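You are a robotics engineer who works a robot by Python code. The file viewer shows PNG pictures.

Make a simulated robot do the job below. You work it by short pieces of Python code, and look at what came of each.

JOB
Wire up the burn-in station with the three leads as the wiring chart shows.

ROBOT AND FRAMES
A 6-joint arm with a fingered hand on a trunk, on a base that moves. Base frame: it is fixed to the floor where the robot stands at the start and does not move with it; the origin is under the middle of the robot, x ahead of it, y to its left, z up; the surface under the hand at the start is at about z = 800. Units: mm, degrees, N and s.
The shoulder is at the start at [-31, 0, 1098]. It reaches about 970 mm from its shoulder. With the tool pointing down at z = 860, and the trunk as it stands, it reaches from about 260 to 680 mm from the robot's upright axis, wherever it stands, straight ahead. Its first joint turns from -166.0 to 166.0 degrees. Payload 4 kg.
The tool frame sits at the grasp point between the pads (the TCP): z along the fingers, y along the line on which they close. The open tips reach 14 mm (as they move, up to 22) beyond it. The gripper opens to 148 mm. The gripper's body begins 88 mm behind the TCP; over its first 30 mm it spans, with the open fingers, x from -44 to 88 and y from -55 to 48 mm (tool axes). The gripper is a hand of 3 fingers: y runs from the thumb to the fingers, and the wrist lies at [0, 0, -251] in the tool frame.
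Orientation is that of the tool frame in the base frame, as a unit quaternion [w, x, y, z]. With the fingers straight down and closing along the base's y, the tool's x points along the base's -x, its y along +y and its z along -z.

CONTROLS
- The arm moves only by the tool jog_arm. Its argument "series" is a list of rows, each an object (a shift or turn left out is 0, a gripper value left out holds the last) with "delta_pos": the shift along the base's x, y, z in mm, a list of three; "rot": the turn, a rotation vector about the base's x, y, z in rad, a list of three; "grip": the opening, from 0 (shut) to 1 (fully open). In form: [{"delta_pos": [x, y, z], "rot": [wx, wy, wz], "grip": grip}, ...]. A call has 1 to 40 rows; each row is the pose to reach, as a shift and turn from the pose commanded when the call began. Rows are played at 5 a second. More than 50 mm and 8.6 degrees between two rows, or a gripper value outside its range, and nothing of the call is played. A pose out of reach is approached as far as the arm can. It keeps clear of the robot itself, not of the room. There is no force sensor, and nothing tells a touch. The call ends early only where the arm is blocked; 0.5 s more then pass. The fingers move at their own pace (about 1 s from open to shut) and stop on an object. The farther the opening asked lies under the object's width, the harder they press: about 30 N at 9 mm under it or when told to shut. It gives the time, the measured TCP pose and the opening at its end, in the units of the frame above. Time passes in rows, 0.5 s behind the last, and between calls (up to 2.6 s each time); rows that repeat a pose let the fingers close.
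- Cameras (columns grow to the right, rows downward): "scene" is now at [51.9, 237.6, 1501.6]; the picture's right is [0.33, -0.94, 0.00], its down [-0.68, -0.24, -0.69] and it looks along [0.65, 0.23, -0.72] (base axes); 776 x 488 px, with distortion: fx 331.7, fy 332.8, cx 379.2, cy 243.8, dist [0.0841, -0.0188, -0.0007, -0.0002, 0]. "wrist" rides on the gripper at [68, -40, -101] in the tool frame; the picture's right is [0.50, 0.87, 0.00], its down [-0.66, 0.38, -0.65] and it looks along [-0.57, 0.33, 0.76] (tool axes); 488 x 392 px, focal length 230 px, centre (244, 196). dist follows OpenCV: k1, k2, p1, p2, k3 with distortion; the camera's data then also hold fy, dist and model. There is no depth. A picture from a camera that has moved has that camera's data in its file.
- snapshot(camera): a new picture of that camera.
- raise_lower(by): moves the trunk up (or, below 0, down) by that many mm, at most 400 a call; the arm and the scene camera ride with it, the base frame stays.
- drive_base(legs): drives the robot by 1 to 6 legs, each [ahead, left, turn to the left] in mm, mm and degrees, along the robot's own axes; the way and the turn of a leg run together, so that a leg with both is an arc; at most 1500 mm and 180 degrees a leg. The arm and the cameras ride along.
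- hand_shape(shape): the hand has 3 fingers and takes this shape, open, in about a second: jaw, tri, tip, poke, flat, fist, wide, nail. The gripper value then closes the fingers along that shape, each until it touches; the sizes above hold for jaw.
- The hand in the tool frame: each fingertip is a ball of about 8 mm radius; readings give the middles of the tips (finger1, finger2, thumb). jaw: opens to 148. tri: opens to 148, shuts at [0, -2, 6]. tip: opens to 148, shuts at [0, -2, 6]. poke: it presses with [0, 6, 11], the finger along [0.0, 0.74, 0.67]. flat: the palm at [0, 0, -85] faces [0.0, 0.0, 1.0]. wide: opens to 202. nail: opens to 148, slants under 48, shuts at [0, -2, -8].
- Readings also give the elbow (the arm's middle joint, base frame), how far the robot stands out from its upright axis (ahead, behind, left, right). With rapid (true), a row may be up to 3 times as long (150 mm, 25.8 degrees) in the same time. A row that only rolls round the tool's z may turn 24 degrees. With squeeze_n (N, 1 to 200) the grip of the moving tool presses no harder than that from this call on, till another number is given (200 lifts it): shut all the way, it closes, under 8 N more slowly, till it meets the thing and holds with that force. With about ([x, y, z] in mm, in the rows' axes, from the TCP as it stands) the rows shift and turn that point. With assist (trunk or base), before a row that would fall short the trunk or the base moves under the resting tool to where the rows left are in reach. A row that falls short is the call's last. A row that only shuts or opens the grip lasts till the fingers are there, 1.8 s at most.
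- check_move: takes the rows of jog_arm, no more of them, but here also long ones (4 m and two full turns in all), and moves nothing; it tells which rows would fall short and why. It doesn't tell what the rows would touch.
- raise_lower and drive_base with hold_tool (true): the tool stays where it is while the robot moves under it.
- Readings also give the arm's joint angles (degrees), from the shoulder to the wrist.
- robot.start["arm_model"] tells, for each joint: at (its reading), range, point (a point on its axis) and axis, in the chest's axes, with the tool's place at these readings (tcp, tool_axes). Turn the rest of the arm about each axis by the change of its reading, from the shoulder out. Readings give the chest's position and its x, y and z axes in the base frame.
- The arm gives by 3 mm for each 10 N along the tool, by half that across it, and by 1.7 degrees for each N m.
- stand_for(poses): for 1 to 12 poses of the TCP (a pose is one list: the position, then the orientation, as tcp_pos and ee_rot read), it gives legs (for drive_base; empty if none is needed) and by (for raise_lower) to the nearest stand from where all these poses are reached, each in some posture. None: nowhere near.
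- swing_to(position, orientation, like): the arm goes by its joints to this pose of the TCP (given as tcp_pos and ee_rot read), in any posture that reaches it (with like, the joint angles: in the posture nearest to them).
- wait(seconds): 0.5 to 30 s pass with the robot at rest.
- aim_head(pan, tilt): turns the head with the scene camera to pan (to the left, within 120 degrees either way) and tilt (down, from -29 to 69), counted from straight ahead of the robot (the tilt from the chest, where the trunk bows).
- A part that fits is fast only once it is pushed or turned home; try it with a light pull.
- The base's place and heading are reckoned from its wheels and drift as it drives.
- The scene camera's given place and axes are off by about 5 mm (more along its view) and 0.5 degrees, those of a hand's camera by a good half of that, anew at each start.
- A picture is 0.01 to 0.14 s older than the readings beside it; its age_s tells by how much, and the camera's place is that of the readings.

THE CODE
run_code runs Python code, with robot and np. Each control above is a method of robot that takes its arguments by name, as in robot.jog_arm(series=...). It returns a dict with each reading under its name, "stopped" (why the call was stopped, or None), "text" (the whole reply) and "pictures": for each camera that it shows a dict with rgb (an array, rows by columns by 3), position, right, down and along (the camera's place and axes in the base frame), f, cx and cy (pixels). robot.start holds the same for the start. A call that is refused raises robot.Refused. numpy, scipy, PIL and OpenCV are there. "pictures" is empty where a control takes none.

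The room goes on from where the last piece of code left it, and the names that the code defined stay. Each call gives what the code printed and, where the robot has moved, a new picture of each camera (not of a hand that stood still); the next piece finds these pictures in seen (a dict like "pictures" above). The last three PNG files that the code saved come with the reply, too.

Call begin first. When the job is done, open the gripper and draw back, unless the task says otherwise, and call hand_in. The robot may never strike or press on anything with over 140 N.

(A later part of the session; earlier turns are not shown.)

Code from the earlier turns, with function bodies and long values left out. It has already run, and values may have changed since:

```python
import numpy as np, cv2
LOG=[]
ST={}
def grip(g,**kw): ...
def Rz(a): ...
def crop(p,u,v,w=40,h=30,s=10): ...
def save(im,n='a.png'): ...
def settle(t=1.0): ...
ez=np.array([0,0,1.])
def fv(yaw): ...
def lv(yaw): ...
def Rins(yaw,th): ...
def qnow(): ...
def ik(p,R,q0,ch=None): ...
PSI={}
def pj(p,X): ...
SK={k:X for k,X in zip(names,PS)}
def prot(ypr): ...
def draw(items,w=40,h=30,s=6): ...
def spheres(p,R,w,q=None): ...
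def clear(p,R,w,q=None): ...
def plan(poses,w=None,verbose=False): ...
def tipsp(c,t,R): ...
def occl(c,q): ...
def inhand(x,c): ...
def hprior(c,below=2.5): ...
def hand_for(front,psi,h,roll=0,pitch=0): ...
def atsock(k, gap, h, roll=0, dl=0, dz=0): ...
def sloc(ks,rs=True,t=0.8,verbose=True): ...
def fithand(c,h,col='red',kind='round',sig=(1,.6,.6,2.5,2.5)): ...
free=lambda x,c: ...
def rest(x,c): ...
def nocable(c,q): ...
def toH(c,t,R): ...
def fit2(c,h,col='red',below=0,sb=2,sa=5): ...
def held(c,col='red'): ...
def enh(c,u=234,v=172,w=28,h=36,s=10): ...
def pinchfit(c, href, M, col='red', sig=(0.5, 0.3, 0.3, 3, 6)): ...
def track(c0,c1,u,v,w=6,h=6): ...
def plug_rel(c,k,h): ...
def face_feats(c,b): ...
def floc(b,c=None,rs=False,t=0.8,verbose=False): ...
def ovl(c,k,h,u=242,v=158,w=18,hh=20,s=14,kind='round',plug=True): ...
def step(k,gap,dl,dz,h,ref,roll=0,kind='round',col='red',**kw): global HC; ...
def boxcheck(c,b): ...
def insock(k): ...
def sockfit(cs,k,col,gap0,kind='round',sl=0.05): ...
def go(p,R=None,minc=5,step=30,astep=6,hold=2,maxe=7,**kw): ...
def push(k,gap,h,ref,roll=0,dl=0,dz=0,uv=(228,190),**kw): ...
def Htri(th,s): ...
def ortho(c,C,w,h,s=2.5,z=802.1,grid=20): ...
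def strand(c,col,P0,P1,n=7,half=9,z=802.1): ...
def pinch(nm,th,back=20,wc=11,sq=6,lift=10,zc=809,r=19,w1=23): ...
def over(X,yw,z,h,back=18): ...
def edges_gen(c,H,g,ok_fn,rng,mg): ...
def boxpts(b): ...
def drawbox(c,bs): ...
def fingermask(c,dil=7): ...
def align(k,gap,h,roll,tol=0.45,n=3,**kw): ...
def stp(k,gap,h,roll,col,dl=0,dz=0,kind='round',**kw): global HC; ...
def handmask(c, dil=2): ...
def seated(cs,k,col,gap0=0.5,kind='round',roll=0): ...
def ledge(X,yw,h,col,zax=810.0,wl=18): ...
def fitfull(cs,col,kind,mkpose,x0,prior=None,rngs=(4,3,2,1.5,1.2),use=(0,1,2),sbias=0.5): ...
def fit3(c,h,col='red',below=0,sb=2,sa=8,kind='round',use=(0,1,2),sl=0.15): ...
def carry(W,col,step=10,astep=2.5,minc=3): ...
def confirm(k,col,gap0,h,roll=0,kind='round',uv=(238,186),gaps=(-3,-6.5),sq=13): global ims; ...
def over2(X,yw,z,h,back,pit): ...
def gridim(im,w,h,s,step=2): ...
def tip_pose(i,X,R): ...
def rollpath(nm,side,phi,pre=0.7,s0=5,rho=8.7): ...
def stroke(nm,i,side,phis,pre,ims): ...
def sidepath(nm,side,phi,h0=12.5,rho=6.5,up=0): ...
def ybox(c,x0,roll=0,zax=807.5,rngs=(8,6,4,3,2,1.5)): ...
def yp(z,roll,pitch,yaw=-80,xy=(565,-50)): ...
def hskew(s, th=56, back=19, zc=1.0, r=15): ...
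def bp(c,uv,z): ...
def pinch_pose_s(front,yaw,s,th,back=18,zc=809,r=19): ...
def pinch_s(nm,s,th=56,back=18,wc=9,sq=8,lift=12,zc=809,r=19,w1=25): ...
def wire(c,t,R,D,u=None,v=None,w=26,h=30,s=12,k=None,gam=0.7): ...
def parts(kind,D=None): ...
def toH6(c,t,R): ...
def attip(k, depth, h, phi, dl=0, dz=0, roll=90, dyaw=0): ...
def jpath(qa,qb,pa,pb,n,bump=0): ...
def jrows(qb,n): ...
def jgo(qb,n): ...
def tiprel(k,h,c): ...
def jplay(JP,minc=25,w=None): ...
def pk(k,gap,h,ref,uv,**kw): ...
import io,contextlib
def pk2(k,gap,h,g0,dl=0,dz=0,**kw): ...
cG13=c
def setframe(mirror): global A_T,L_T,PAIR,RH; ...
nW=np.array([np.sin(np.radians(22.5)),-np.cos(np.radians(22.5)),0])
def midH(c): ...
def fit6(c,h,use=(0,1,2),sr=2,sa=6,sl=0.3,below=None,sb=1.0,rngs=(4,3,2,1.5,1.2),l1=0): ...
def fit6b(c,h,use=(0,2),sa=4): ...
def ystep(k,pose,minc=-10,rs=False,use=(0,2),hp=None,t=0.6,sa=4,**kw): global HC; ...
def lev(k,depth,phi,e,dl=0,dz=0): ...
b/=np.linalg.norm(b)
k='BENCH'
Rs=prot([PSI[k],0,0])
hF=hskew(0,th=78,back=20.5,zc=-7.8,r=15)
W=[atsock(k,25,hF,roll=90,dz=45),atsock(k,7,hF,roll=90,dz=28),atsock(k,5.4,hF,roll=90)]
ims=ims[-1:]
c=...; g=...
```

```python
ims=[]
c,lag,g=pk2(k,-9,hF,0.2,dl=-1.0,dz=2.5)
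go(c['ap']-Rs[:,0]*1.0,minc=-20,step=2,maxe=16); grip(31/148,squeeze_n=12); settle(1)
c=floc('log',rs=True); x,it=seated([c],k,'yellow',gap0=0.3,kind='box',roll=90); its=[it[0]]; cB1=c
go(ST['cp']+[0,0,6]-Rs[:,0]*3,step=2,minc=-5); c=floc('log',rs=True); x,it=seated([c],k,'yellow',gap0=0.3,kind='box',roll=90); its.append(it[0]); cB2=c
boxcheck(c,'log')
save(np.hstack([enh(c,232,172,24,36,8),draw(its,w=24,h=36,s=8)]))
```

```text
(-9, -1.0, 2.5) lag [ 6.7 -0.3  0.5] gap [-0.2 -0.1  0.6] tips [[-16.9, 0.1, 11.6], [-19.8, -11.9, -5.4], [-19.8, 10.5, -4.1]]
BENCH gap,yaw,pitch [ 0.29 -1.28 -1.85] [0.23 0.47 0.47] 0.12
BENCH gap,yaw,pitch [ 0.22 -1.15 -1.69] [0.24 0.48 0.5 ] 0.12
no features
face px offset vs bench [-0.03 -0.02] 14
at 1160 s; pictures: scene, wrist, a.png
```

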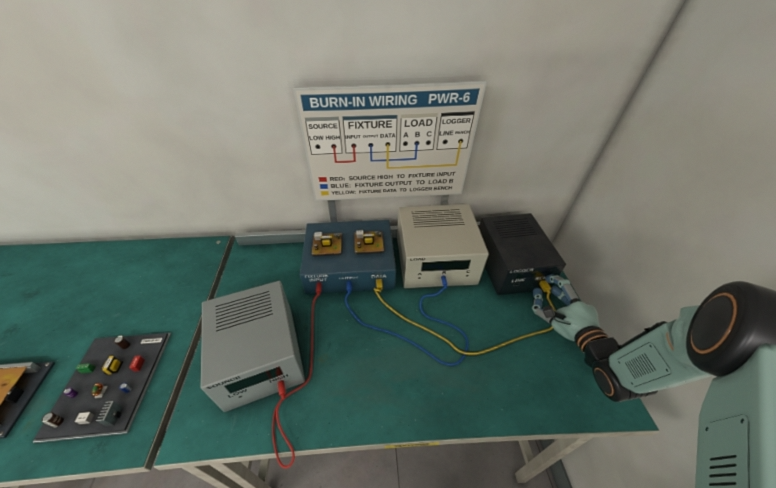

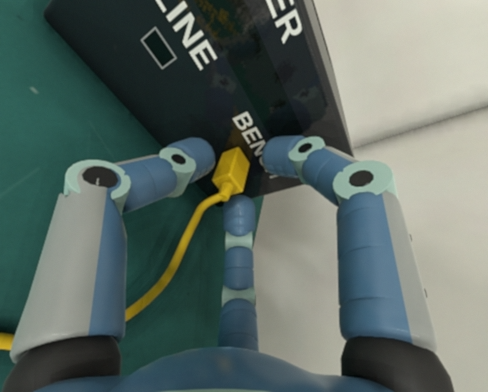

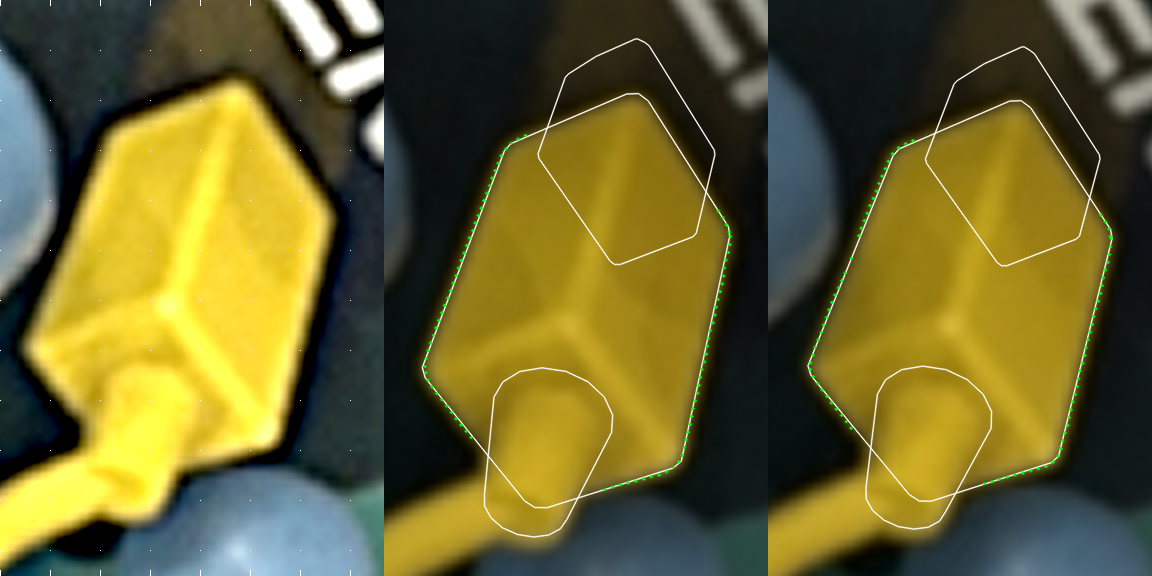

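```python
def topview(k,back=30,up=135,th=25,dl=0):
    R=Rins(PSI[k],th)@Rz(60); cam=SK[k]-back*fv(PSI[k])+dl*lv(PSI[k])+up*ez
    return cam-R@np.array([68,-40,-101.]),R
grip(45/148); go(ST['cp']+[0,0,35]-Rs[:,0]*15,step=8,minc=-3)
for kk in ('BENCH','DATA'):
    p,R=topview(kk); q,e=ik(p,R,qnow()+[0,0,0,0,0,50]); print(kk,p.round(0),q.round(0),e<1,[(round(float(a),1),b,c_) for a,b,c_ in clear(p,R,45,q)[:3]])
p,R=topview('BENCH'); print(plan([(p+[-10,-5,25],Rins(PSI[k],50)@Rz(30)),(p,R)],verbose=True))
```

```text
BENCH [716.  13. 855.] [   6.   50.   85. -141.  -22.  234.] True [(28.6, 'f2tip', 'table'), (34.4, 'f1tip', 'log'), (34.5, 'thtip', 'log')]
DATA [579. 425. 855.] [-39.  50.  89. 140. -16.  -7.] True [(28.6, 'f2tip', 'table'), (34.1, 'thtip', 'fix'), (34.1, 'f1tip', 'fix')]
[705.64   7.96 879.88] [ 12.  48. 103. -58. -35. 117.] 24.5 ('f1tip', 'log') None
[715.64  12.96 854.88] [   6.   50.   85. -141.  -22.  234.] 28.7 ('f2tip', 'table') ('joints', array([   5.74,   50.45,   85.04, -140.89,  -21.62,  233.73]), np.float64(4.129822854480785e-05))
((np.float64(24.484359119684697), 'f1tip', 'log'), ('joints', array([   5.74,   50.45,   85.04, -140.89,  -21.62,  233.73]), np.float64(4.129822854480785e-05)))
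at 1163 s; pictures: scene, wrist
```

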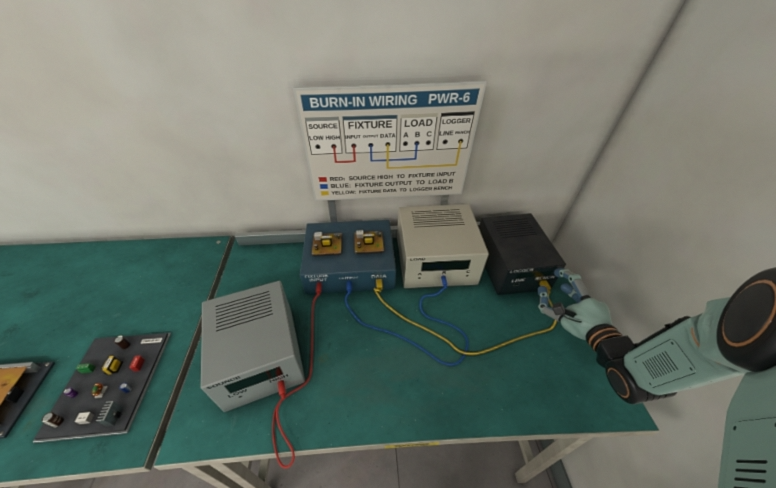

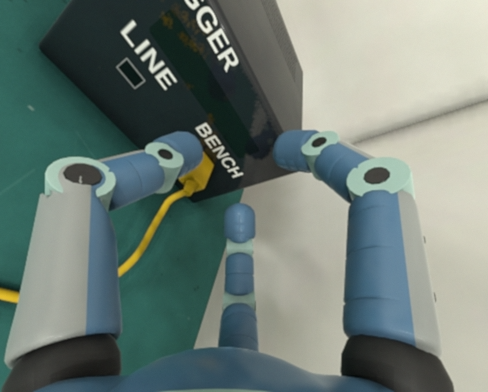

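```python
k='DATA'; Rs=prot([PSI[k],0,0])
W=[(ST['cp']-fv(26.1)*50+[0,0,40],Rins(22,62)),(np.array([610,230,950.]),Rins(15,58)),atsock(k,45,hF,roll=90,dz=55)]
print(plan(W,verbose=True))
for p,R in W: go(p,R,step=25,astep=5,hold=1,minc=15)
grip(56/148)
go(*atsock(k,14,hF,roll=90,dz=24),step=8,minc=1); c=floc('fix',rs=True); x,it=seated([c],k,'yellow',gap0=0.8,kind='box',roll=90)
save(np.hstack([enh(c,222,180,40,44,8),draw([it[0]],w=30,h=44,s=8)]))
```

```text
[685.29  -0.84 928.18] [ 14.  44. 113. -44. -50.  74.] 36.9 ('f1tip', 'log') None
[610. 230. 950.] [-22.  35. 126.  10. -45.  55.] 61.9 ('f1tip', 'log') None
[568.12 420.91 900.64] [-44.  58. 112.  22. -74.  54.] 58.8 ('thtip', 'fix') None
((np.float64(36.89892776942641), 'f1tip', 'log'), None)
DATA gap,yaw,pitch [ 0.78  0.35 -0.67] [0.27 0.59 0.67] -0.01
at 1173 s; pictures: scene, wrist, a.png
```

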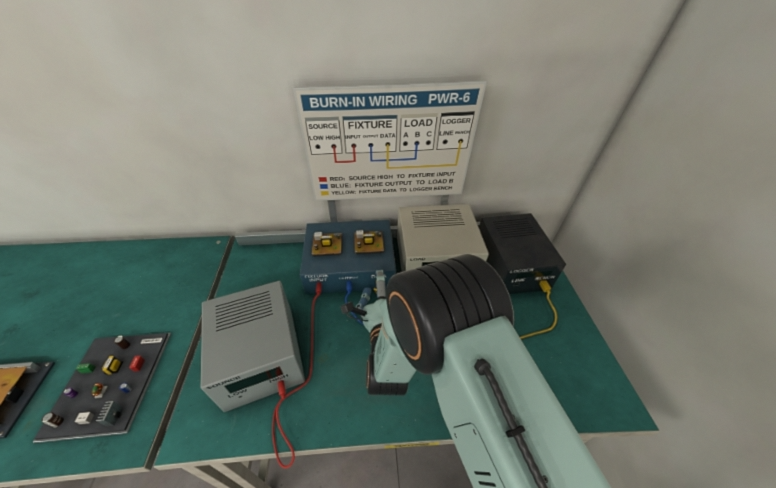

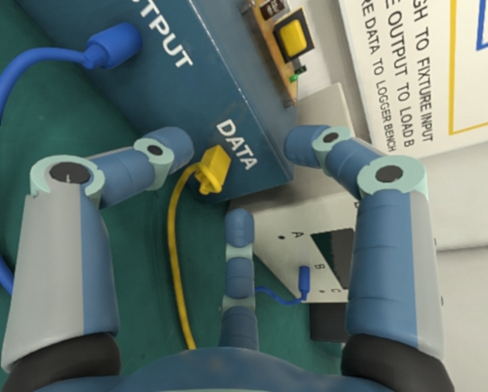

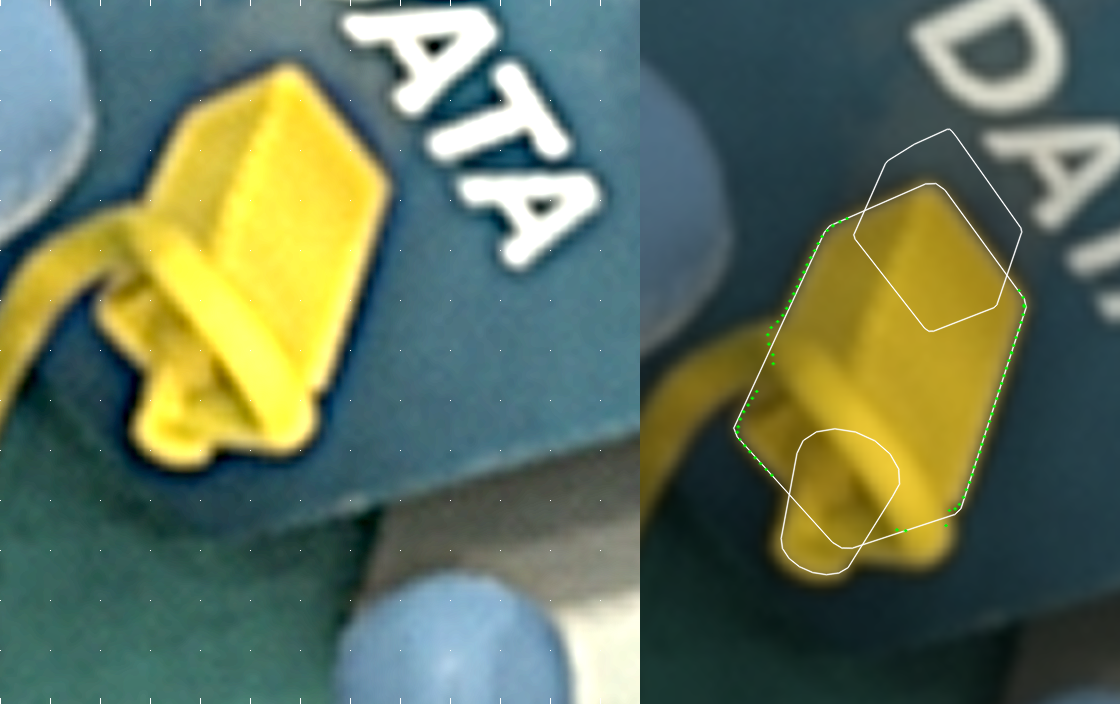

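```python
cD0=c; grip(32/148); settle(0.5)
go(*atsock(k,3,hF,roll=90,dz=14),step=4,minc=0); go(*atsock(k,0.8,hF,roll=90),step=3,minc=-3); c=floc('fix',rs=True); go(*atsock(k,0.8,hF,roll=90),step=3,minc=-3)
c=floc('fix'); x,it=seated([c],k,'yellow',gap0=0.8,kind='box',roll=90); cD1=c
grip(0,squeeze_n=7); settle(1.5); grip(0,squeeze_n=18); ims=[]
for gap,dl,dz in ((-2.5,0,0.4),(-6,0,0.6),(-7.5,-1.2,1.8),(-7.5,1.2,1.8),(-7.5,1.2,-0.6),(-7.5,-1.2,-0.6)):
    c,lag,g=pk2(k,gap,hF,0.6,dl=dl,dz=dz)
    if lag[0]>9.5: break
save(np.hstack(ims))
```

```text
DATA gap,yaw,pitch [ 0.92  0.21 -1.13] [0.33 0.66 0.62] 0.1
(-2.5, 0, 0.4) lag [ 2.6 -0.1  0.1] gap [0.7 0.8 0.5] tips [[-17.7, -0.4, 11.1], [-20.6, -12.2, -8.2], [-21.2, 9.1, -5.0]]
(-6, 0, 0.6) lag [ 5.6 -0.2  0.2] gap [ 0.4 -0.2 -0.2] tips [[-17.2, -0.3, 11.2], [-20.2, -12.0, -8.1], [-20.8, 9.3, -4.9]]
(-7.5, -1.2, 1.8) lag [ 6.5 -1.2  0.9] gap [ 1.7  2.  -4.3] tips [[-16.9, 0.4, 12.0], [-19.6, -12.3, -7.6], [-20.2, 9.0, -4.4]]
(-7.5, 1.2, 1.8) lag [6.3 0.6 0.8] gap [-0.4  2.5 -5.1] tips [[-16.2, 0.8, 10.8], [-19.7, -11.7, -8.1], [-19.9, 9.6, -4.3]]
(-7.5, 1.2, -0.6) lag [ 6.1  0.6 -1.1] gap [-0.3  1.5 -3.9] tips [[-16.2, 1.6, 10.4], [-19.5, -11.6, -8.7], [-19.8, 9.7, -4.8]]
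(-7.5, -1.2, -0.6) lag [ 6.2 -1.1 -0.8] gap [-0.5  3.4 -2.1] tips [[-16.3, 0.9, 10.2], [-18.2, -11.8, -7.3], [-19.9, 9.0, -5.0]]
at 1193 s; pictures: scene, wrist, a.png
```

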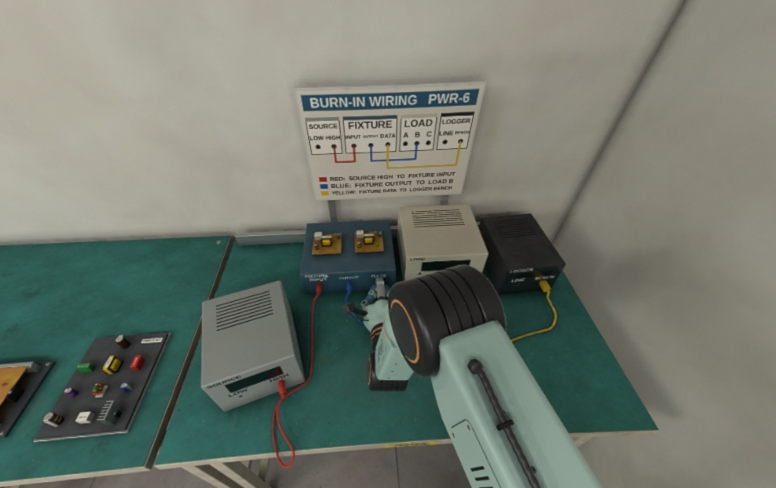

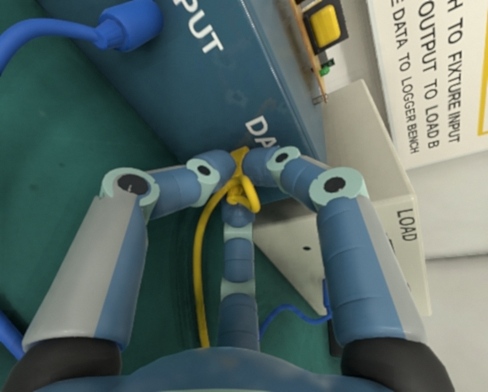

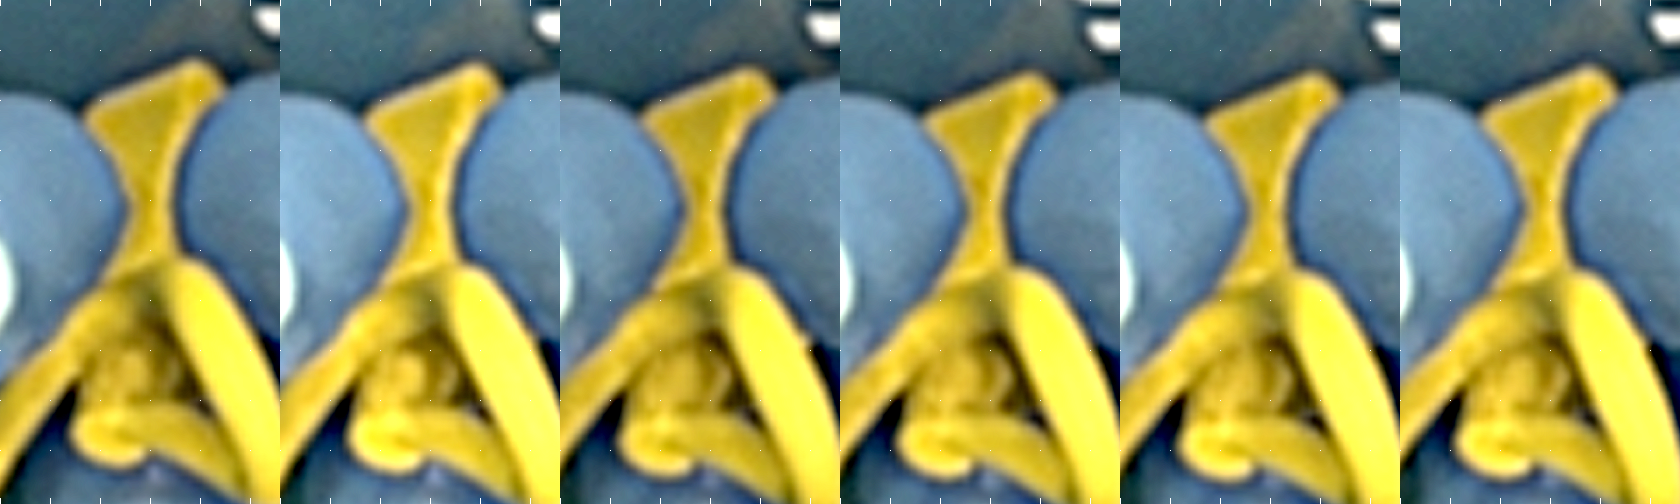

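```python
go(*atsock(k,-7.5,hF,roll=90,dz=0.6),minc=-20,step=2,maxe=16); c=floc('fix')
go(c['ap']-Rs[:,0]*1.0,minc=-20,step=2,maxe=16); grip(32/148,squeeze_n=12); settle(1)
c=floc('fix',rs=True); go(*atsock(k,0.8,hF,roll=90),step=3,minc=-5); cD2=floc('fix',rs=True); x,it=seated([cD2],k,'yellow',gap0=0.5,kind='box',roll=90)
grip(42/148); settle(0.5); go(*atsock(k,5,hF,roll=90,dz=14),step=4,minc=-5); go(*atsock(k,14,hF,roll=90,dz=24),step=6,minc=-3); grip(56/148); cD3=floc('fix',rs=True); x,it=seated([cD3],k,'yellow',gap0=0.5,kind='box',roll=90)
def sockcrop(c,k,g=0.3):
    u,v=pj(c,SK[k]-6*fv(PSI[k]))[0]; im=crop(c,u,v,20,24,9).astype(np.float32); return (255*np.clip(im/170,0,1)**0.8).astype(np.uint8)
save(np.vstack([np.hstack([sockcrop(x,'DATA') for x in (cD1,cD2,cD0,cD3)]),np.hstack([sockcrop(x,'BENCH') for x in (cB1,cB2)]+[sockcrop(cG13,'DATA')]*2)]))
```

```text
DATA gap,yaw,pitch [ 0.78 -1.85 -1.55] [0.24 0.54 0.53] 0.11
DATA gap,yaw,pitch [ 0.94 -1.29 -1.85] [0.28 0.59 0.71] 0.09
at 1205 s; pictures: scene, wrist, a.png
```

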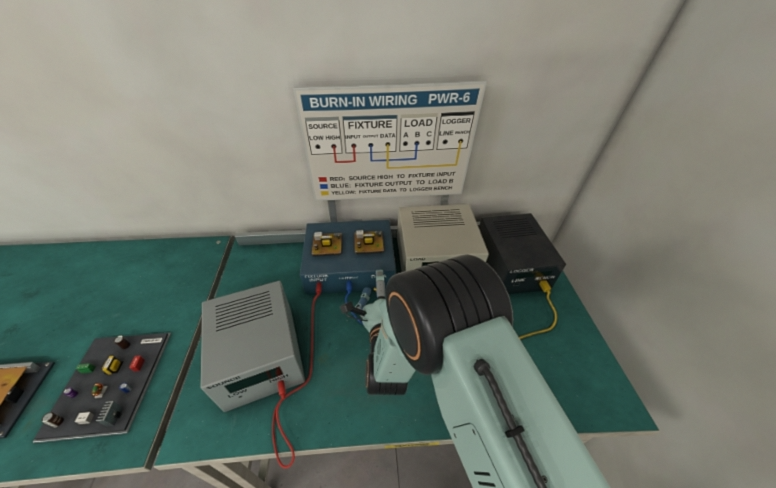

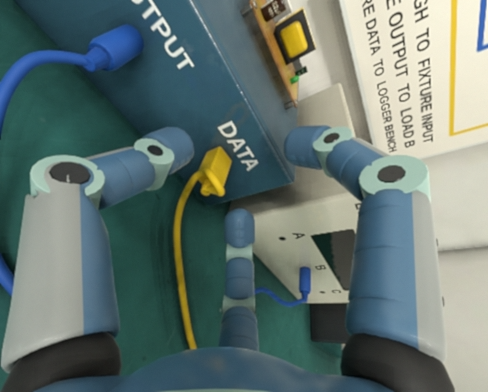

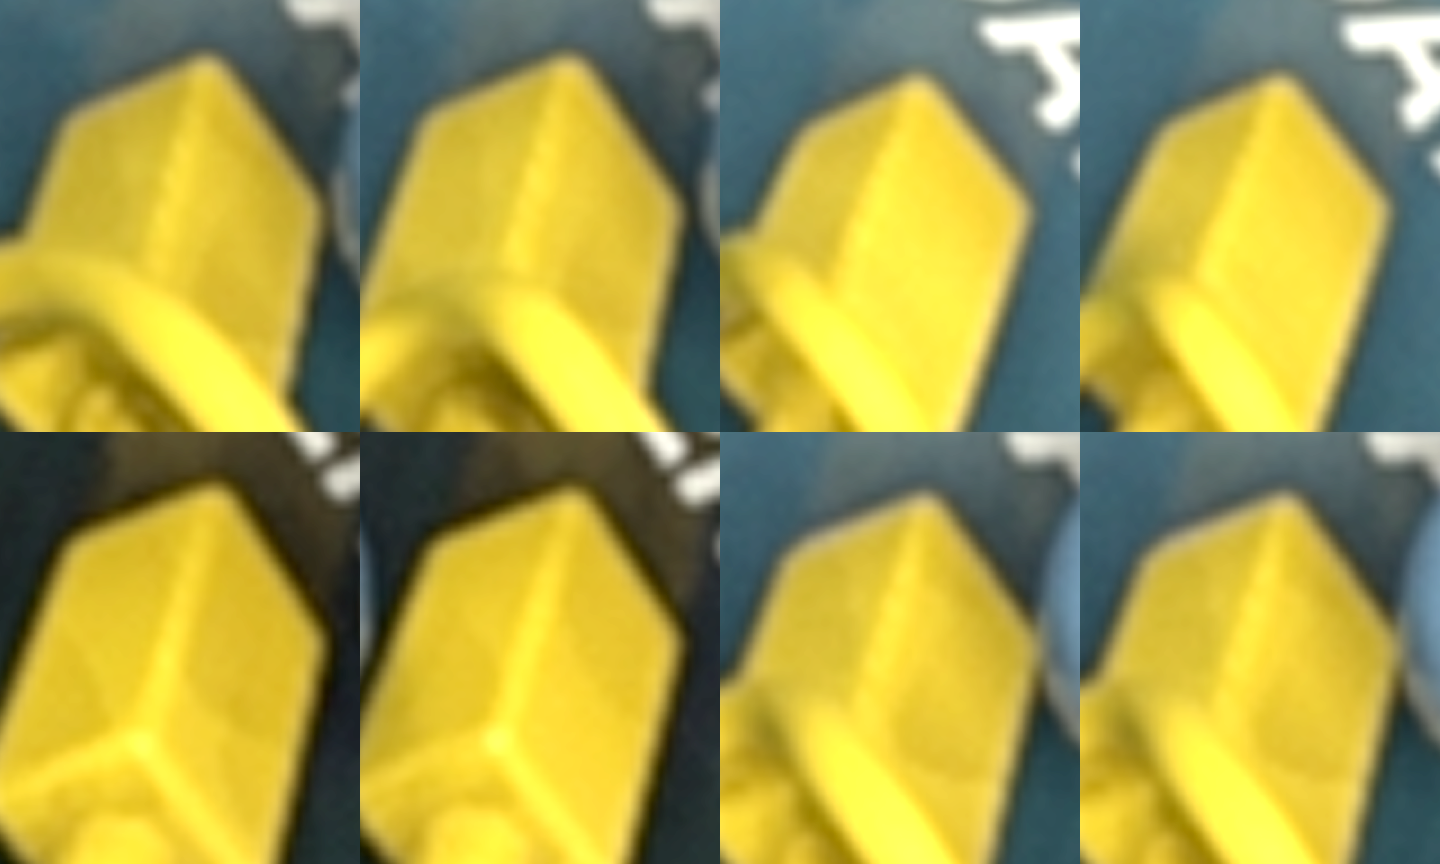

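```python
from scipy.ndimage import map_coordinates
def prof(c,k,X0,dX,along,n=9,rng=3):
    # mean colour profile along dX (socket frame), averaged over `along`
    Rk=prot([PSI[k],0,0]); ts=np.arange(-rng,rng+.01,0.1); out=[]
    for a in np.linspace(-1,1,n):
        P=SK[k]+(np.array(X0)+a*np.array(along)+ts[:,None]*np.array(dX))@Rk.T; uv=pj(c,P)
        out.append([map_coordinates(c['rgb'][...,j].astype(float),[uv[:,1],uv[:,0]],order=3) for j in range(3)])
    return ts,np.mean(out,0)
def near(k):
    o=[]
    for i,x in enumerate(LOG):
        if 'ap' in x and 'tips' in x and i>286:
            Rk=prot([PSI[k],0,0]); cam=Rk.T@(x['position']-SK[k]); T=x['tips']
            if np.linalg.norm(cam)<160 and cam[1]>55 and np.linalg.norm(T[1]-T[2])>36 and x['aR'][:,2]@fv(PSI[k])>0.93: o.append(i)
    return o
for kk in ('DATA','BENCH'):
    for i in near(kk):
        x=LOG[i]; Rk=prot([PSI[kk],0,0])
        ts,p1=prof(x,kk,[0,7.5,0],[-1,0,0],[0,0,3],rng=6); ts,p2=prof(x,kk,[0,0,6.5],[-1,0,0],[0,3,0],rng=6); res=[]
        for p in (p1,p2):
            y=p[0]-p[2]; g_=np.gradient(y); j=g_.argmax(); w=np.clip(g_-0.5*g_[j],0,None); e=(w*ts).sum()/w.sum()
            m=ts<e-0.8; bl=p[2][m]; jb=bl.argmax() if m.any() else 0
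            res+= [round(e,2), (round(ts[jb],2),round(bl[jb]-bl[:5].mean()))]
        print(kk,i,(Rk.T@(x['position']-SK[kk])).round(0),'left edge, frame',res[:2],'top edge, frame',res[2:])
```

```text
DATA 310 [-107.   66.   86.] left edge, frame [np.float64(2.19), (np.float64(-6.0), 1)] top edge, frame [np.float64(3.01), (np.float64(-6.0), 0)]
DATA 311 [-108.   67.   77.] left edge, frame [np.float64(2.34), (np.float64(-6.0), 0)] top edge, frame [np.float64(3.1), (np.float64(-6.0), 0)]
DATA 319 [-106.   65.   78.] left edge, frame [np.float64(3.4), (np.float64(-6.0), 1)] top edge, frame [np.float64(3.3), (np.float64(-5.8), 0)]
DATA 320 [-116.   66.   64.] left edge, frame [np.float64(3.27), (np.float64(0.8), 3)] top edge, frame [np.float64(3.32), (np.float64(-6.0), 0)]
DATA 333 [-108.   66.   68.] left edge, frame [np.float64(1.61), (np.float64(-6.0), 0)] top edge, frame [np.float64(1.5), (np.float64(-6.0), 0)]
DATA 334 [-115.   67.   65.] left edge, frame [np.float64(1.66), (np.float64(-6.0), 0)] top edge, frame [np.float64(1.38), (np.float64(-6.0), 0)]
DATA 335 [-118.   66.   62.] left edge, frame [np.float64(1.63), (np.float64(-6.0), 0)] top edge, frame [np.float64(1.36), (np.float64(-6.0), 0)]
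DATA 341 [-116.   67.   62.] left edge, frame [np.float64(0.61), (np.float64(-6.0), 0)] top edge, frame [np.float64(0.67), (np.float64(-6.0), 0)]
DATA 342 [-118.   67.   68.] left edge, frame [np.float64(0.71), (np.float64(-6.0), 0)] top edge, frame [np.float64(0.78), (np.float64(-6.0), 0)]
DATA 397 [-114.   66.   62.] left edge, frame [np.float64(0.9), (np.float64(-6.0), 0)] top edge, frame [np.float64(0.64), (np.float64(-6.0), 0)]
DATA 398 [-116.   65.   62.] left edge, frame [np.float64(0.99), (np.float64(-6.0), 0)] top edge, frame [np.float64(0.7), (np.float64(-6.0), 0)]
DATA 406 [-115.   65.   63.] left edge, frame [np.float64(0.65), (np.float64(-6.0), 0)] top edge, frame [np.float64(0.47), (np.float64(-6.0), 0)]
DATA 407 [-115.   66.   62.] left edge, frame [np.float64(0.67), (np.float64(-6.0), 0)] top edge, frame [np.float64(0.75), (np.float64(-6.0), 0)]
BENCH 384 [-119.   66.   72.] left edge, frame [np.float64(5.06), (np.float64(1.3), 41)] top edge, frame [np.float64(4.91), (np.float64(2.5), 41)]
BENCH 385 [-119.   65.   62.] left edge, frame [np.float64(5.0), (np.float64(1.3), 44)] top edge, frame [np.float64(4.69), (np.float64(2.5), 26)]
BENCH 394 [-114.   65.   65.] left edge, frame [np.float64(0.29), (np.float64(-6.0), 0)] top edge, frame [np.float64(0.0), (np.float64(-5.3), 0)]
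BENCH 395 [-117.   65.   70.] left edge, frame [np.float64(0.15), (np.float64(-6.0), 0)] top edge, frame [np.float64(0.23), (np.float64(-5.2), 0)]
at 1205 s; pictures: none, as the robot has not moved
```

```python
for kk,ii in (('DATA',(311,319,320)),('BENCH',(384,385))):
    for i in ii:
        x=LOG[i]
        for nm,X0,al in (('left',[0,7.5,0],[0,0,3]),('top',[0,0,6.5],[0,3,0])):
            ts,p=prof(x,kk,X0,[-1,0,0],al,rng=6); s=slice(45,101,4)
            print(kk,i,nm,'R',p[0][s].round(0).astype(int).tolist(),'B',p[2][s].round(0).astype(int).tolist())
print(ts[s].round(1))
```

```text
DATA 311 left R [33, 34, 37, 41, 46, 53, 61, 69, 78, 87, 97, 108, 117, 123] B [49, 48, 48, 48, 49, 50, 50, 50, 48, 47, 46, 45, 43, 40]
DATA 311 top R [30, 30, 30, 29, 30, 32, 37, 45, 57, 73, 90, 108, 124, 137] B [49, 48, 47, 45, 43, 42, 41, 43, 46, 50, 54, 56, 57, 55]
DATA 319 left R [30, 31, 34, 38, 44, 50, 54, 56, 56, 56, 59, 66, 77, 90] B [41, 41, 42, 45, 48, 51, 52, 50, 44, 37, 31, 29, 30, 33]
DATA 319 top R [32, 31, 30, 28, 28, 29, 33, 41, 51, 63, 75, 88, 102, 116] B [47, 46, 45, 43, 41, 40, 41, 44, 47, 49, 49, 49, 48, 46]
DATA 320 left R [41, 42, 46, 52, 60, 67, 74, 77, 77, 77, 80, 88, 99, 112] B [53, 53, 55, 59, 64, 67, 69, 66, 59, 50, 44, 40, 40, 42]
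DATA 320 top R [25, 25, 24, 23, 23, 24, 27, 33, 42, 55, 69, 84, 98, 111] B [37, 36, 35, 33, 30, 28, 26, 27, 29, 34, 38, 43, 46, 47]
BENCH 384 left R [26, 30, 36, 43, 51, 58, 63, 65, 64, 60, 54, 49, 45, 45] B [19, 24, 31, 39, 48, 55, 61, 62, 60, 55, 46, 37, 28, 22]
BENCH 384 top R [21, 18, 16, 16, 19, 25, 34, 45, 56, 64, 70, 71, 70, 68] B [15, 14, 12, 13, 16, 23, 32, 43, 52, 59, 61, 58, 51, 41]
BENCH 385 left R [21, 25, 31, 39, 48, 55, 61, 63, 61, 57, 50, 44, 39, 39] B [15, 20, 28, 36, 45, 53, 59, 61, 58, 52, 44, 34, 24, 17]
BENCH 385 top R [10, 8, 7, 8, 10, 14, 21, 28, 36, 43, 48, 52, 54, 57] B [8, 7, 6, 7, 10, 14, 20, 26, 32, 37, 38, 37, 33, 29]
[-1.5 -1.1 -0.7 -0.3  0.1  0.5  0.9  1.3  1.7  2.1  2.5  2.9  3.3  3.7]
at 1205 s; pictures: none, as the robot has not moved
```

```python
def fedge(x,kk):
    o=[]
    for X0,al in (([0,7.5,1.8],[0,0,1.8]),):
        ts,p=prof(x,kk,X0,[-1,0,0],al,rng=7); y=p[0]-p[2]; g_=np.gradient(y); j=g_.argmax(); w=np.clip(g_-0.5*g_[j],0,None); o.append(round(float((w*ts).sum()/w.sum()),2))
    return o[0]
for kk,rg in (('DATA',list(range(310,343))+list(range(396,408))),('BENCH',range(384,396))):
    for i in rg:
        x=LOG[i]; Rk=prot([PSI[kk],0,0]); T=x['tips']
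        print(kk,i,'open' if np.linalg.norm(T[1]-T[2])>33 else 'held','lag',(Rk.T@(x['cp']-x['ap'])).round(1),'edge',fedge(x,kk))
```

```text
DATA 310 open lag [-0.9 -0.5  0.7] edge 2.21
DATA 311 open lag [-0.4 -0.4 -0.4] edge 2.35
DATA 312 held lag [ 0.4 -0.5 -0.3] edge 3.97
DATA 313 held lag [ 1.2 -0.6 -0.8] edge 3.81
DATA 314 held lag [ 3.2 -0.7 -0.7] edge 3.68
DATA 315 held lag [ 4.5 -0.7 -1.3] edge 3.06
DATA 316 held lag [ 5.5 -1.1 -2.1] edge 2.62
DATA 317 held lag [ 6.  -1.4 -2.8] edge -0.45
DATA 318 held lag [-0.1 -0.8 -1.9] edge 1.36
DATA 319 open lag [ 0.7  0.2 -0.9] edge 3.37
DATA 320 open lag [-0.3 -0.9  0.8] edge 3.22
DATA 321 held lag [ 0.1 -0.1 -0.7] edge 3.44
DATA 322 held lag [-0.1 -0.1 -0.8] edge 3.46
DATA 323 held lag [ 1.9 -0.7  0.2] edge 3.55
DATA 324 held lag [ 4.3 -0.5  0.1] edge 3.61
DATA 325 held lag [ 4.8 -0.1  0.1] edge 3.39
DATA 326 held lag [ 6.3 -0.   0.1] edge 3.09
DATA 327 held lag [ 7.3 -0.5 -0.4] edge 2.89
DATA 328 held lag [ 8.3 -1.  -0.8] edge 2.42
DATA 329 held lag [ 8.  -0.3 -0. ] edge 2.16
DATA 330 held lag [ 7.9 -1.9 -1.7] edge 2.14
DATA 331 held lag [ 9.3 -0.6 -0.8] edge 1.88
DATA 332 held lag [ 8.5 -0.5 -2.7] edge 0.72
DATA 333 open lag [-0.4  1.  -0. ] edge 1.5
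DATA 334 open lag [-0.2 -0.8 -0. ] edge 1.52
DATA 335 open lag [ 1.1  0.1 -0.4] edge 1.46
DATA 336 held lag [ 2.9 -0.1 -0.4] edge 2.2
DATA 337 held lag [ 6.1 -0.2 -0.4] edge 1.65
DATA 338 held lag [ 8.4 -0.6 -0.7] edge 0.75
DATA 339 held lag [10.2 -0.6 -0.7] edge 0.67
DATA 340 held lag [11.7 -0.6 -1. ] edge 0.77
DATA 341 open lag [ 0.3 -0.2  1. ] edge 0.46
DATA 342 open lag [-0.6 -0.2  0.1] edge 0.56
DATA 396 open lag [-0.4  0.6 -0.6] edge 0.63
DATA 397 open lag [-0.8  0.1  0.5] edge 0.74
DATA 398 open lag [ 0.5 -0.1  0.5] edge 0.8
DATA 399 held lag [ 2.6 -0.1  0.1] edge 1.25
DATA 400 held lag [ 5.6 -0.2  0.2] edge 1.27
DATA 401 held lag [ 6.5 -1.2  0.9] edge 1.2
DATA 402 held lag [6.3 0.6 0.8] edge 0.67
DATA 403 held lag [ 6.1  0.6 -1.1] edge 0.64
DATA 404 held lag [ 6.2 -1.1 -0.8] edge 0.92
DATA 405 held lag [ 6.2 -0.1  0.1] edge 0.83
DATA 406 open lag [ 1.  -0.2 -0.3] edge 0.59
DATA 407 open lag [-0.  -0.3  0.2] edge 0.57
BENCH 384 open lag [-0.6 -0.3  0.1] edge 5.47
BENCH 385 open lag [-0.6  0.7 -0.3] edge 5.34
BENCH 386 held lag [1.3 0.1 0.1] edge 4.57
BENCH 387 held lag [ 3.5 -0.1 -0. ] edge 4.42
BENCH 388 held lag [ 5.1 -0.3 -0.1] edge 4.05
BENCH 389 held lag [ 6.5 -0.3 -0.2] edge 3.73
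BENCH 390 held lag [ 8.1  0.1 -0.4] edge 3.73
BENCH 391 held lag [ 4.6 -0.7 -0.1] edge 0.24
BENCH 392 held lag [ 4.9 -1.1  0.5] edge 0.21
BENCH 393 held lag [ 6.7 -0.3  0.5] edge 0.53
BENCH 394 open lag [ 0.9 -0.5 -0.7] edge 0.37
BENCH 395 open lag [-0.3 -0.6  1.1] edge 0.29
at 1205 s; pictures: none, as the robot has not moved
```

```python
go(ST['cp']+[0,0,35]-Rs[:,0]*25,step=10,minc=0)
hV=hskew(0,th=66,back=20,zc=0,r=15); its=[]
for kk,col in (('OUTPUT','blue'),('INPUT','red')):
    pose=atsock(kk,32,hV,dz=42); print(kk,plan([pose],verbose=True))
```

```text
[551.39 500.69 896.17] [-51.  55. 102.  36. -53.  44.] 43.6 ('f1tip', 'fix') None
OUTPUT ((np.float64(43.61764315666038), 'f1tip', 'fix'), None)
[520.89 575.16 896.01] [-59.  59.  92.  48. -50.  36.] -4.7 ('thbase', 'src') None
INPUT ((np.float64(-4.6872025700736515), 'thbase', 'src'), None)
at 1207 s; pictures: scene, wrist
```

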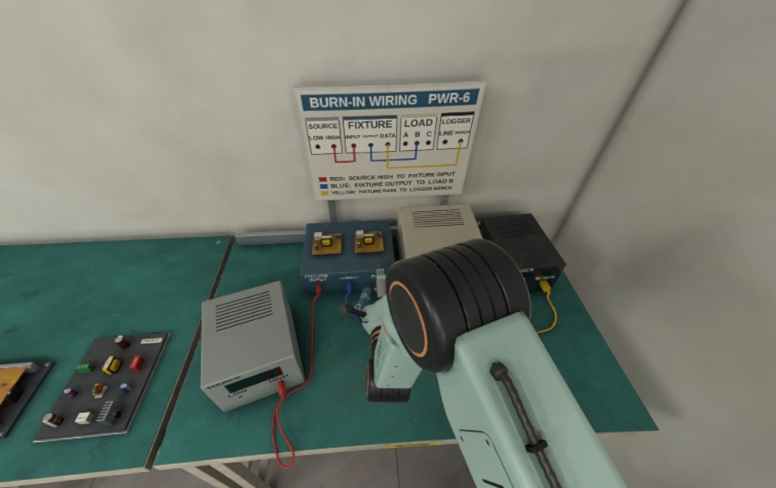

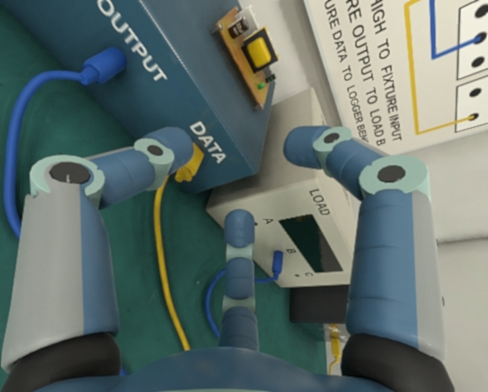

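```python
V1=(np.array([530,480,925.]),Rins(35,52)@Rz(55)); V2=(np.array([618,270,905.]),Rins(15,55)@Rz(50))
print(plan([(ST['cp']+[-15,0,35],ST['cR']),V1,(np.array([570,350,950.]),V2[1]),V2],verbose=True))
go(ST['cp']+[-15,0,35],step=15,minc=15); go(*V1,step=15,astep=4,minc=20); c=floc('fix',rs=True); its=[]
for kk,col in (('OUTPUT','blue'),('INPUT','red')): x,it=seated([c],kk,col,gap0=0.5); its.append(it[0])
im1=c['rgb'].copy()
go(np.array([570,350,950.]),V2[1],step=20,astep=4,minc=20); go(*V2,step=15,minc=20); c=floc('load',rs=True); x,it=seated([c],'B','blue',gap0=0.5); its.append(it[0])
save(im1,'b.png'); save(draw(its,w=22,h=28,s=9))
```

```text
[559.56 423.94 939.89] [-45.  52. 115.  24. -72.  53.] 60.9 ('thtip', 'fix') None
[530. 480. 925.] [-46.  43. 110.  22. -31.  99.] 68.8 ('f1tip', 'fix') None
[570. 350. 950.] [-39.  37. 119.  35. -40.  93.] 72.7 ('f1tip', 'load') None
[618. 270. 905.] [-26.  43. 119.  16. -42. 102.] 58.5 ('thtip', 'load') None
((np.float64(58.45846172444436), 'thtip', 'load'), None)
OUTPUT gap,yaw,pitch [ 0.17  0.16 -1.3 ] [0.31 0.32 2.35] -0.11
INPUT gap,yaw,pitch [ 1.23  1.16 -1.02] [0.29 0.96 2.03] 0.21
B gap,yaw,pitch [ 0.46 -1.06 -0.27] [0.28 0.39 1.84] -0.47
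at 1217 s; pictures: scene, wrist, b.png, a.png
```

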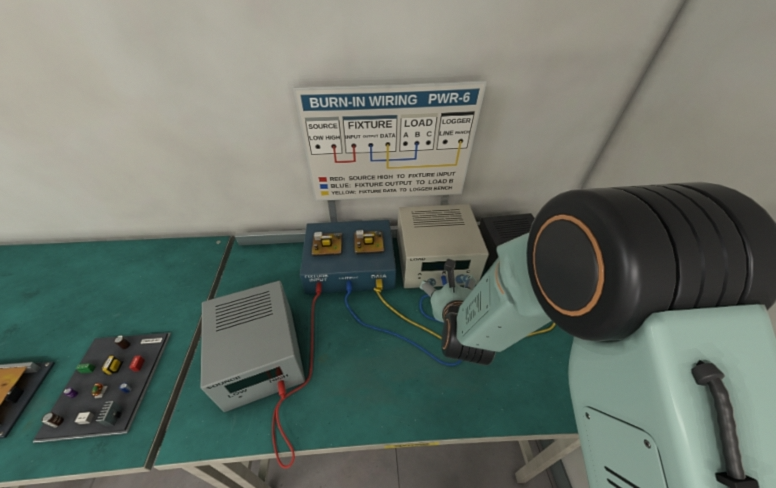

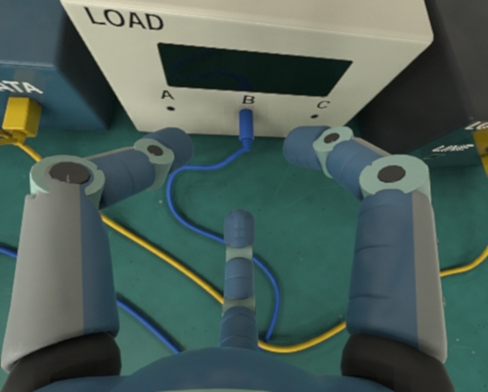

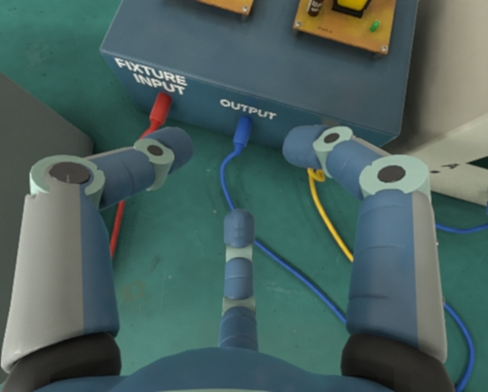

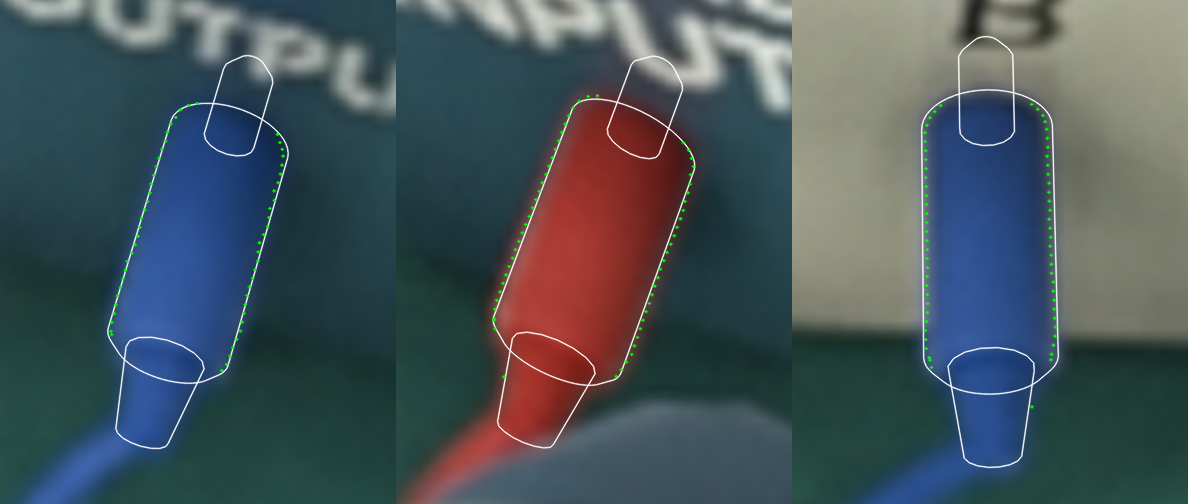

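```python
for i in range(121,130):
    x=LOG[i]
    if np.linalg.norm(x['position']-SK['INPUT'])<190:
        Rk=prot([22.5,0,0]); print(i,(Rk.T@(x['position']-SK['INPUT'])).round(0),end=' '); seated([x],'INPUT','red')
def sideview(k,dyaw=25,th=48,roll=55,off=(-52,-14,32)):
    Rk=prot([PSI[k],0,0]); return SK[k]+Rk@np.array(off,float),Rins(PSI[k]+dyaw,th)@Rz(roll)
for kk in ('OUTPUT','INPUT'):
    p,R=sideview(kk); q,e=ik(p,R,np.array([-46,43,110,22,-31,99.])); Rk=prot([22.5,0,0])
    print(kk,q.round(0),[(round(float(a),1),b,c_) for a,b,c_ in clear(p,R,45,q)[:3]],'cam',(Rk.T@(p+R@[68,-40,-101]-SK[kk])).round(0),[(Rk.T@(cc-SK[kk])).round(0).tolist() for n,cc,r_ in spheres(p,R,45) if 'tip' in n])
```

```text
121 [-96.  10. 109.] INPUT gap,yaw,pitch [ 1.3   1.65 -0.17] [0.29 0.3  1.71] 0.05
122 [-95.  10. 109.] INPUT gap,yaw,pitch [ 0.78  0.47 -0.39] [0.29 0.29 1.71] 0.06
123 [-95.  11. 109.] INPUT gap,yaw,pitch [ 0.72  0.55 -0.49] [0.29 0.3  1.72] 0.1
124 [-102.   11.  108.] INPUT gap,yaw,pitch [ 0.9   0.53 -1.3 ] [0.22 0.26 1.24] 0.29
OUTPUT [-39.  50. 101. -10. -23. 116.] [(18.8, 'f1tip', 'fix'), (29.0, 'f1dj', 'fix'), (42.3, 'f2tip', 'table')] cam [-76. -17. 158.] [[-27.0, -30.0, 41.0], [-65.0, -23.0, 5.0], [-52.0, 17.0, 38.0]]
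INPUT [-47.  53.  94.   8. -19. 104.] [(18.5, 'f1tip', 'fix'), (27.3, 'thkn', 'src'), (28.6, 'f1dj', 'fix')] cam [-76. -17. 158.] [[-27.0, -30.0, 41.0], [-65.0, -23.0, 5.0], [-52.0, 17.0, 38.0]]
at 1217 s; pictures: none, as the robot has not moved
```

```python
Rk=prot([22.5,0,0]); good=[]
for i in range(124,len(LOG)):
    x=LOG[i]
    if 'ap' not in x or 'tips' not in x: continue
    cam=Rk.T@(x['position']-SK['INPUT']); d=np.linalg.norm(cam)
    if d>200 or (SK['INPUT']-x['position'])@x['along']<0.6*d: continue
    uv=pj(x,SK['INPUT']-13*fv(22.5))[0]
    if not(25<uv[0]<463 and 25<uv[1]<367): continue
    with contextlib.redirect_stdout(io.StringIO()):
        try: g,it=seated([x],'INPUT','red',gap0=0.7)
        except Exception as e: continue
    n=len(it[0][2])
    if n>60: good.append((i,it[0])); print(i,cam.round(0),uv.round(0),g[:3].round(2),n)
sel=[good[j][1] for j in np.linspace(0,len(good)-1,4).astype(int)]; save(draw(sel,w=24,h=30,s=7))
```

```text
124 [-102.   11.  108.] [238. 164.] [ 0.9   0.53 -1.3 ] 92
210 [-100.  -12.   88.] [134.  25.] [0.6  0.13 0.88] 155
211 [-99. -12.  88.] [132.  26.] [0.59 0.16 0.75] 160
212 [-97. -12.  88.] [130.  27.] [0.73 0.21 0.54] 163
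213 [-94. -12.  88.] [124.  30.] [ 0.55 -0.03  1.58] 180
214 [-93. -11.  88.] [124.  33.] [0.51 0.01 1.65] 182
215 [-93. -11.  88.] [123.  34.] [ 0.47 -0.04  1.91] 186
at 1217 s; pictures: a.png
```

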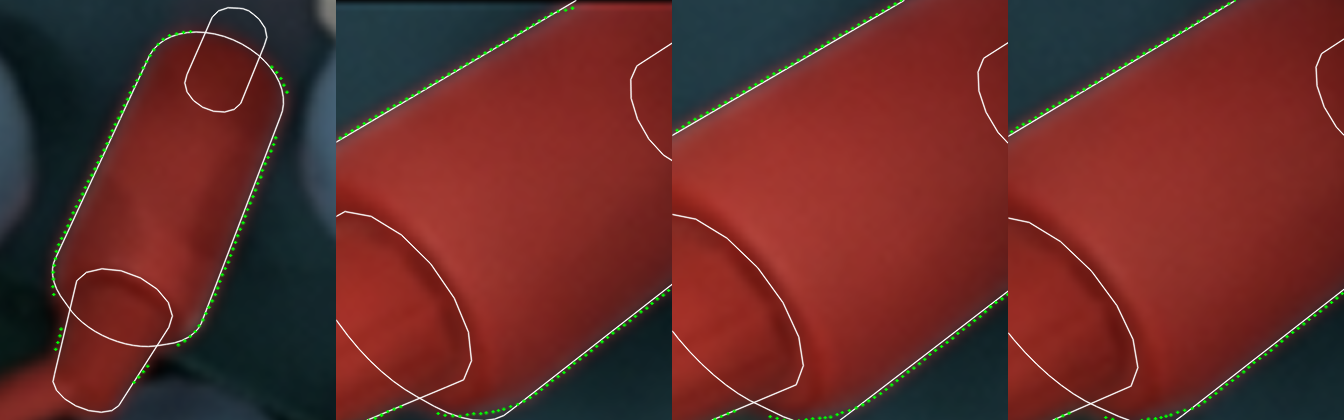

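```python
k='INPUT'; Rs=prot([22.5,0,0])
x=LOG[123]; print('earlier', (Rs.T@x['aR'][:,2]).round(2), [(round(float(a),1),b,c_) for a,b,c_ in clear(x['ap'],x['aR'],13,ik(x['ap'],x['aR'],np.array([-50,55,95,30,-50,80.]))[0])[:6]])
for th in (64,68,72,76):
    for roll in (20,30,40,50,60):
        h=Htri(th,20); p,R=atsock(k,0.5,h,roll=roll); q,e=ik(p,R,np.array([-50,60,90,30,-50,80.]))
        cl=[x for x in clear(p,R,30,q) if not(x[2]=='fix' and ('tip' in x[1] or 'dj' in x[1]))]
        print(th,roll,q.round(0),[(round(float(a),1),b,c_) for a,b,c_ in cl[:3]])
```

```text
earlier [ 0.92  0.18 -0.35] [(2.8, 'f1tip', 'fix'), (10.0, 'f2kn', 'table'), (10.5, 'thtip', 'fix'), (11.9, 'f2tip', 'fix'), (13.3, 'wrist', 'src'), (14.9, 'f1dj', 'fix')]
64 20 [-53.  65.  87.  30. -46.  65.] [(5.4, 'cam', 'src'), (7.0, 'wrist', 'src'), (11.9, 'thkn', 'src')]
64 30 [-51.  66.  89.  21. -48.  80.] [(8.4, 'f2kn', 'table'), (14.7, 'thkn', 'src'), (15.2, 'f2dj', 'table')]
64 40 [-50.  67.  90.  14. -52.  94.] [(2.0, 'f2kn', 'table'), (11.4, 'f2dj', 'table'), (16.4, 'f2tip', 'table')]
64 50 [-48.  68.  90.   8. -56. 106.] [(-3.4, 'f2kn', 'table'), (8.4, 'f2dj', 'table'), (14.1, 'f2pr', 'table')]
64 60 [-47.  70.  89.   3. -61. 117.] [(-7.6, 'f2kn', 'table'), (6.3, 'f2dj', 'table'), (8.4, 'f2pr', 'table')]
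68 20 [-54.  67.  87.  31. -51.  65.] [(-1.2, 'cam', 'src'), (0.1, 'wrist', 'src'), (6.2, 'fl2', 'src')]
68 30 [-52.  68.  88.  24. -53.  79.] [(5.0, 'f2kn', 'table'), (13.0, 'thkn', 'src'), (13.5, 'f2dj', 'table')]
68 40 [-51.  68.  89.  18. -56.  92.] [(-0.9, 'f2kn', 'table'), (10.0, 'f2dj', 'table'), (16.1, 'f2tip', 'table')]
68 50 [-50.  70.  89.  13. -59. 104.] [(-5.9, 'f2kn', 'table'), (7.2, 'f2dj', 'table'), (10.6, 'f2pr', 'table')]
68 60 [-49.  71.  88.   8. -63. 115.] [(-9.6, 'f2kn', 'table'), (5.3, 'f2dj', 'table'), (5.7, 'f2pr', 'table')]
72 20 [-55.  69.  86.  32. -56.  65.] [(-7.9, 'cam', 'src'), (-2.9, 'wrist', 'src'), (0.4, 'fl2', 'src')]
72 30 [-53.  70.  87.  26. -58.  78.] [(1.7, 'f2kn', 'table'), (8.4, 'wrist', 'src'), (9.2, 'cam', 'src')]
72 40 [-52.  70.  87.  21. -60.  90.] [(-3.9, 'f2kn', 'table'), (8.5, 'f2dj', 'table'), (12.0, 'f2pr', 'table')]
72 50 [-51.  71.  87.  17. -63. 102.] [(-8.3, 'f2kn', 'table'), (6.0, 'f2dj', 'table'), (7.1, 'f2pr', 'table')]
72 60 [-50.  73.  87.  14. -66. 113.] [(-11.5, 'f2kn', 'table'), (3.0, 'f2pr', 'table'), (4.4, 'f2dj', 'table')]
76 20 [-55.  72.  84.  33. -61.  65.] [(-14.1, 'cam', 'src'), (-5.3, 'fl2', 'src'), (-5.2, 'wrist', 'src')]
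76 30 [-54.  72.  85.  29. -62.  77.] [(-1.6, 'f2kn', 'table'), (2.2, 'fl2', 'src'), (2.5, 'cam', 'src')]
76 40 [-54.  72.  85.  25. -64.  89.] [(-6.8, 'f2kn', 'table'), (7.2, 'f2dj', 'table'), (7.8, 'f2pr', 'table')]
76 50 [-53.  73.  85.  22. -66. 100.] [(-10.8, 'f2kn', 'table'), (3.6, 'f2pr', 'table'), (4.8, 'f2dj', 'table')]
76 60 [-52.  74.  85.  19. -68. 111.] [(-13.4, 'f2kn', 'table'), (0.2, 'f2pr', 'table'), (1.0, 'f2base', 'table')]
at 1217 s; pictures: none, as the robot has not moved
```

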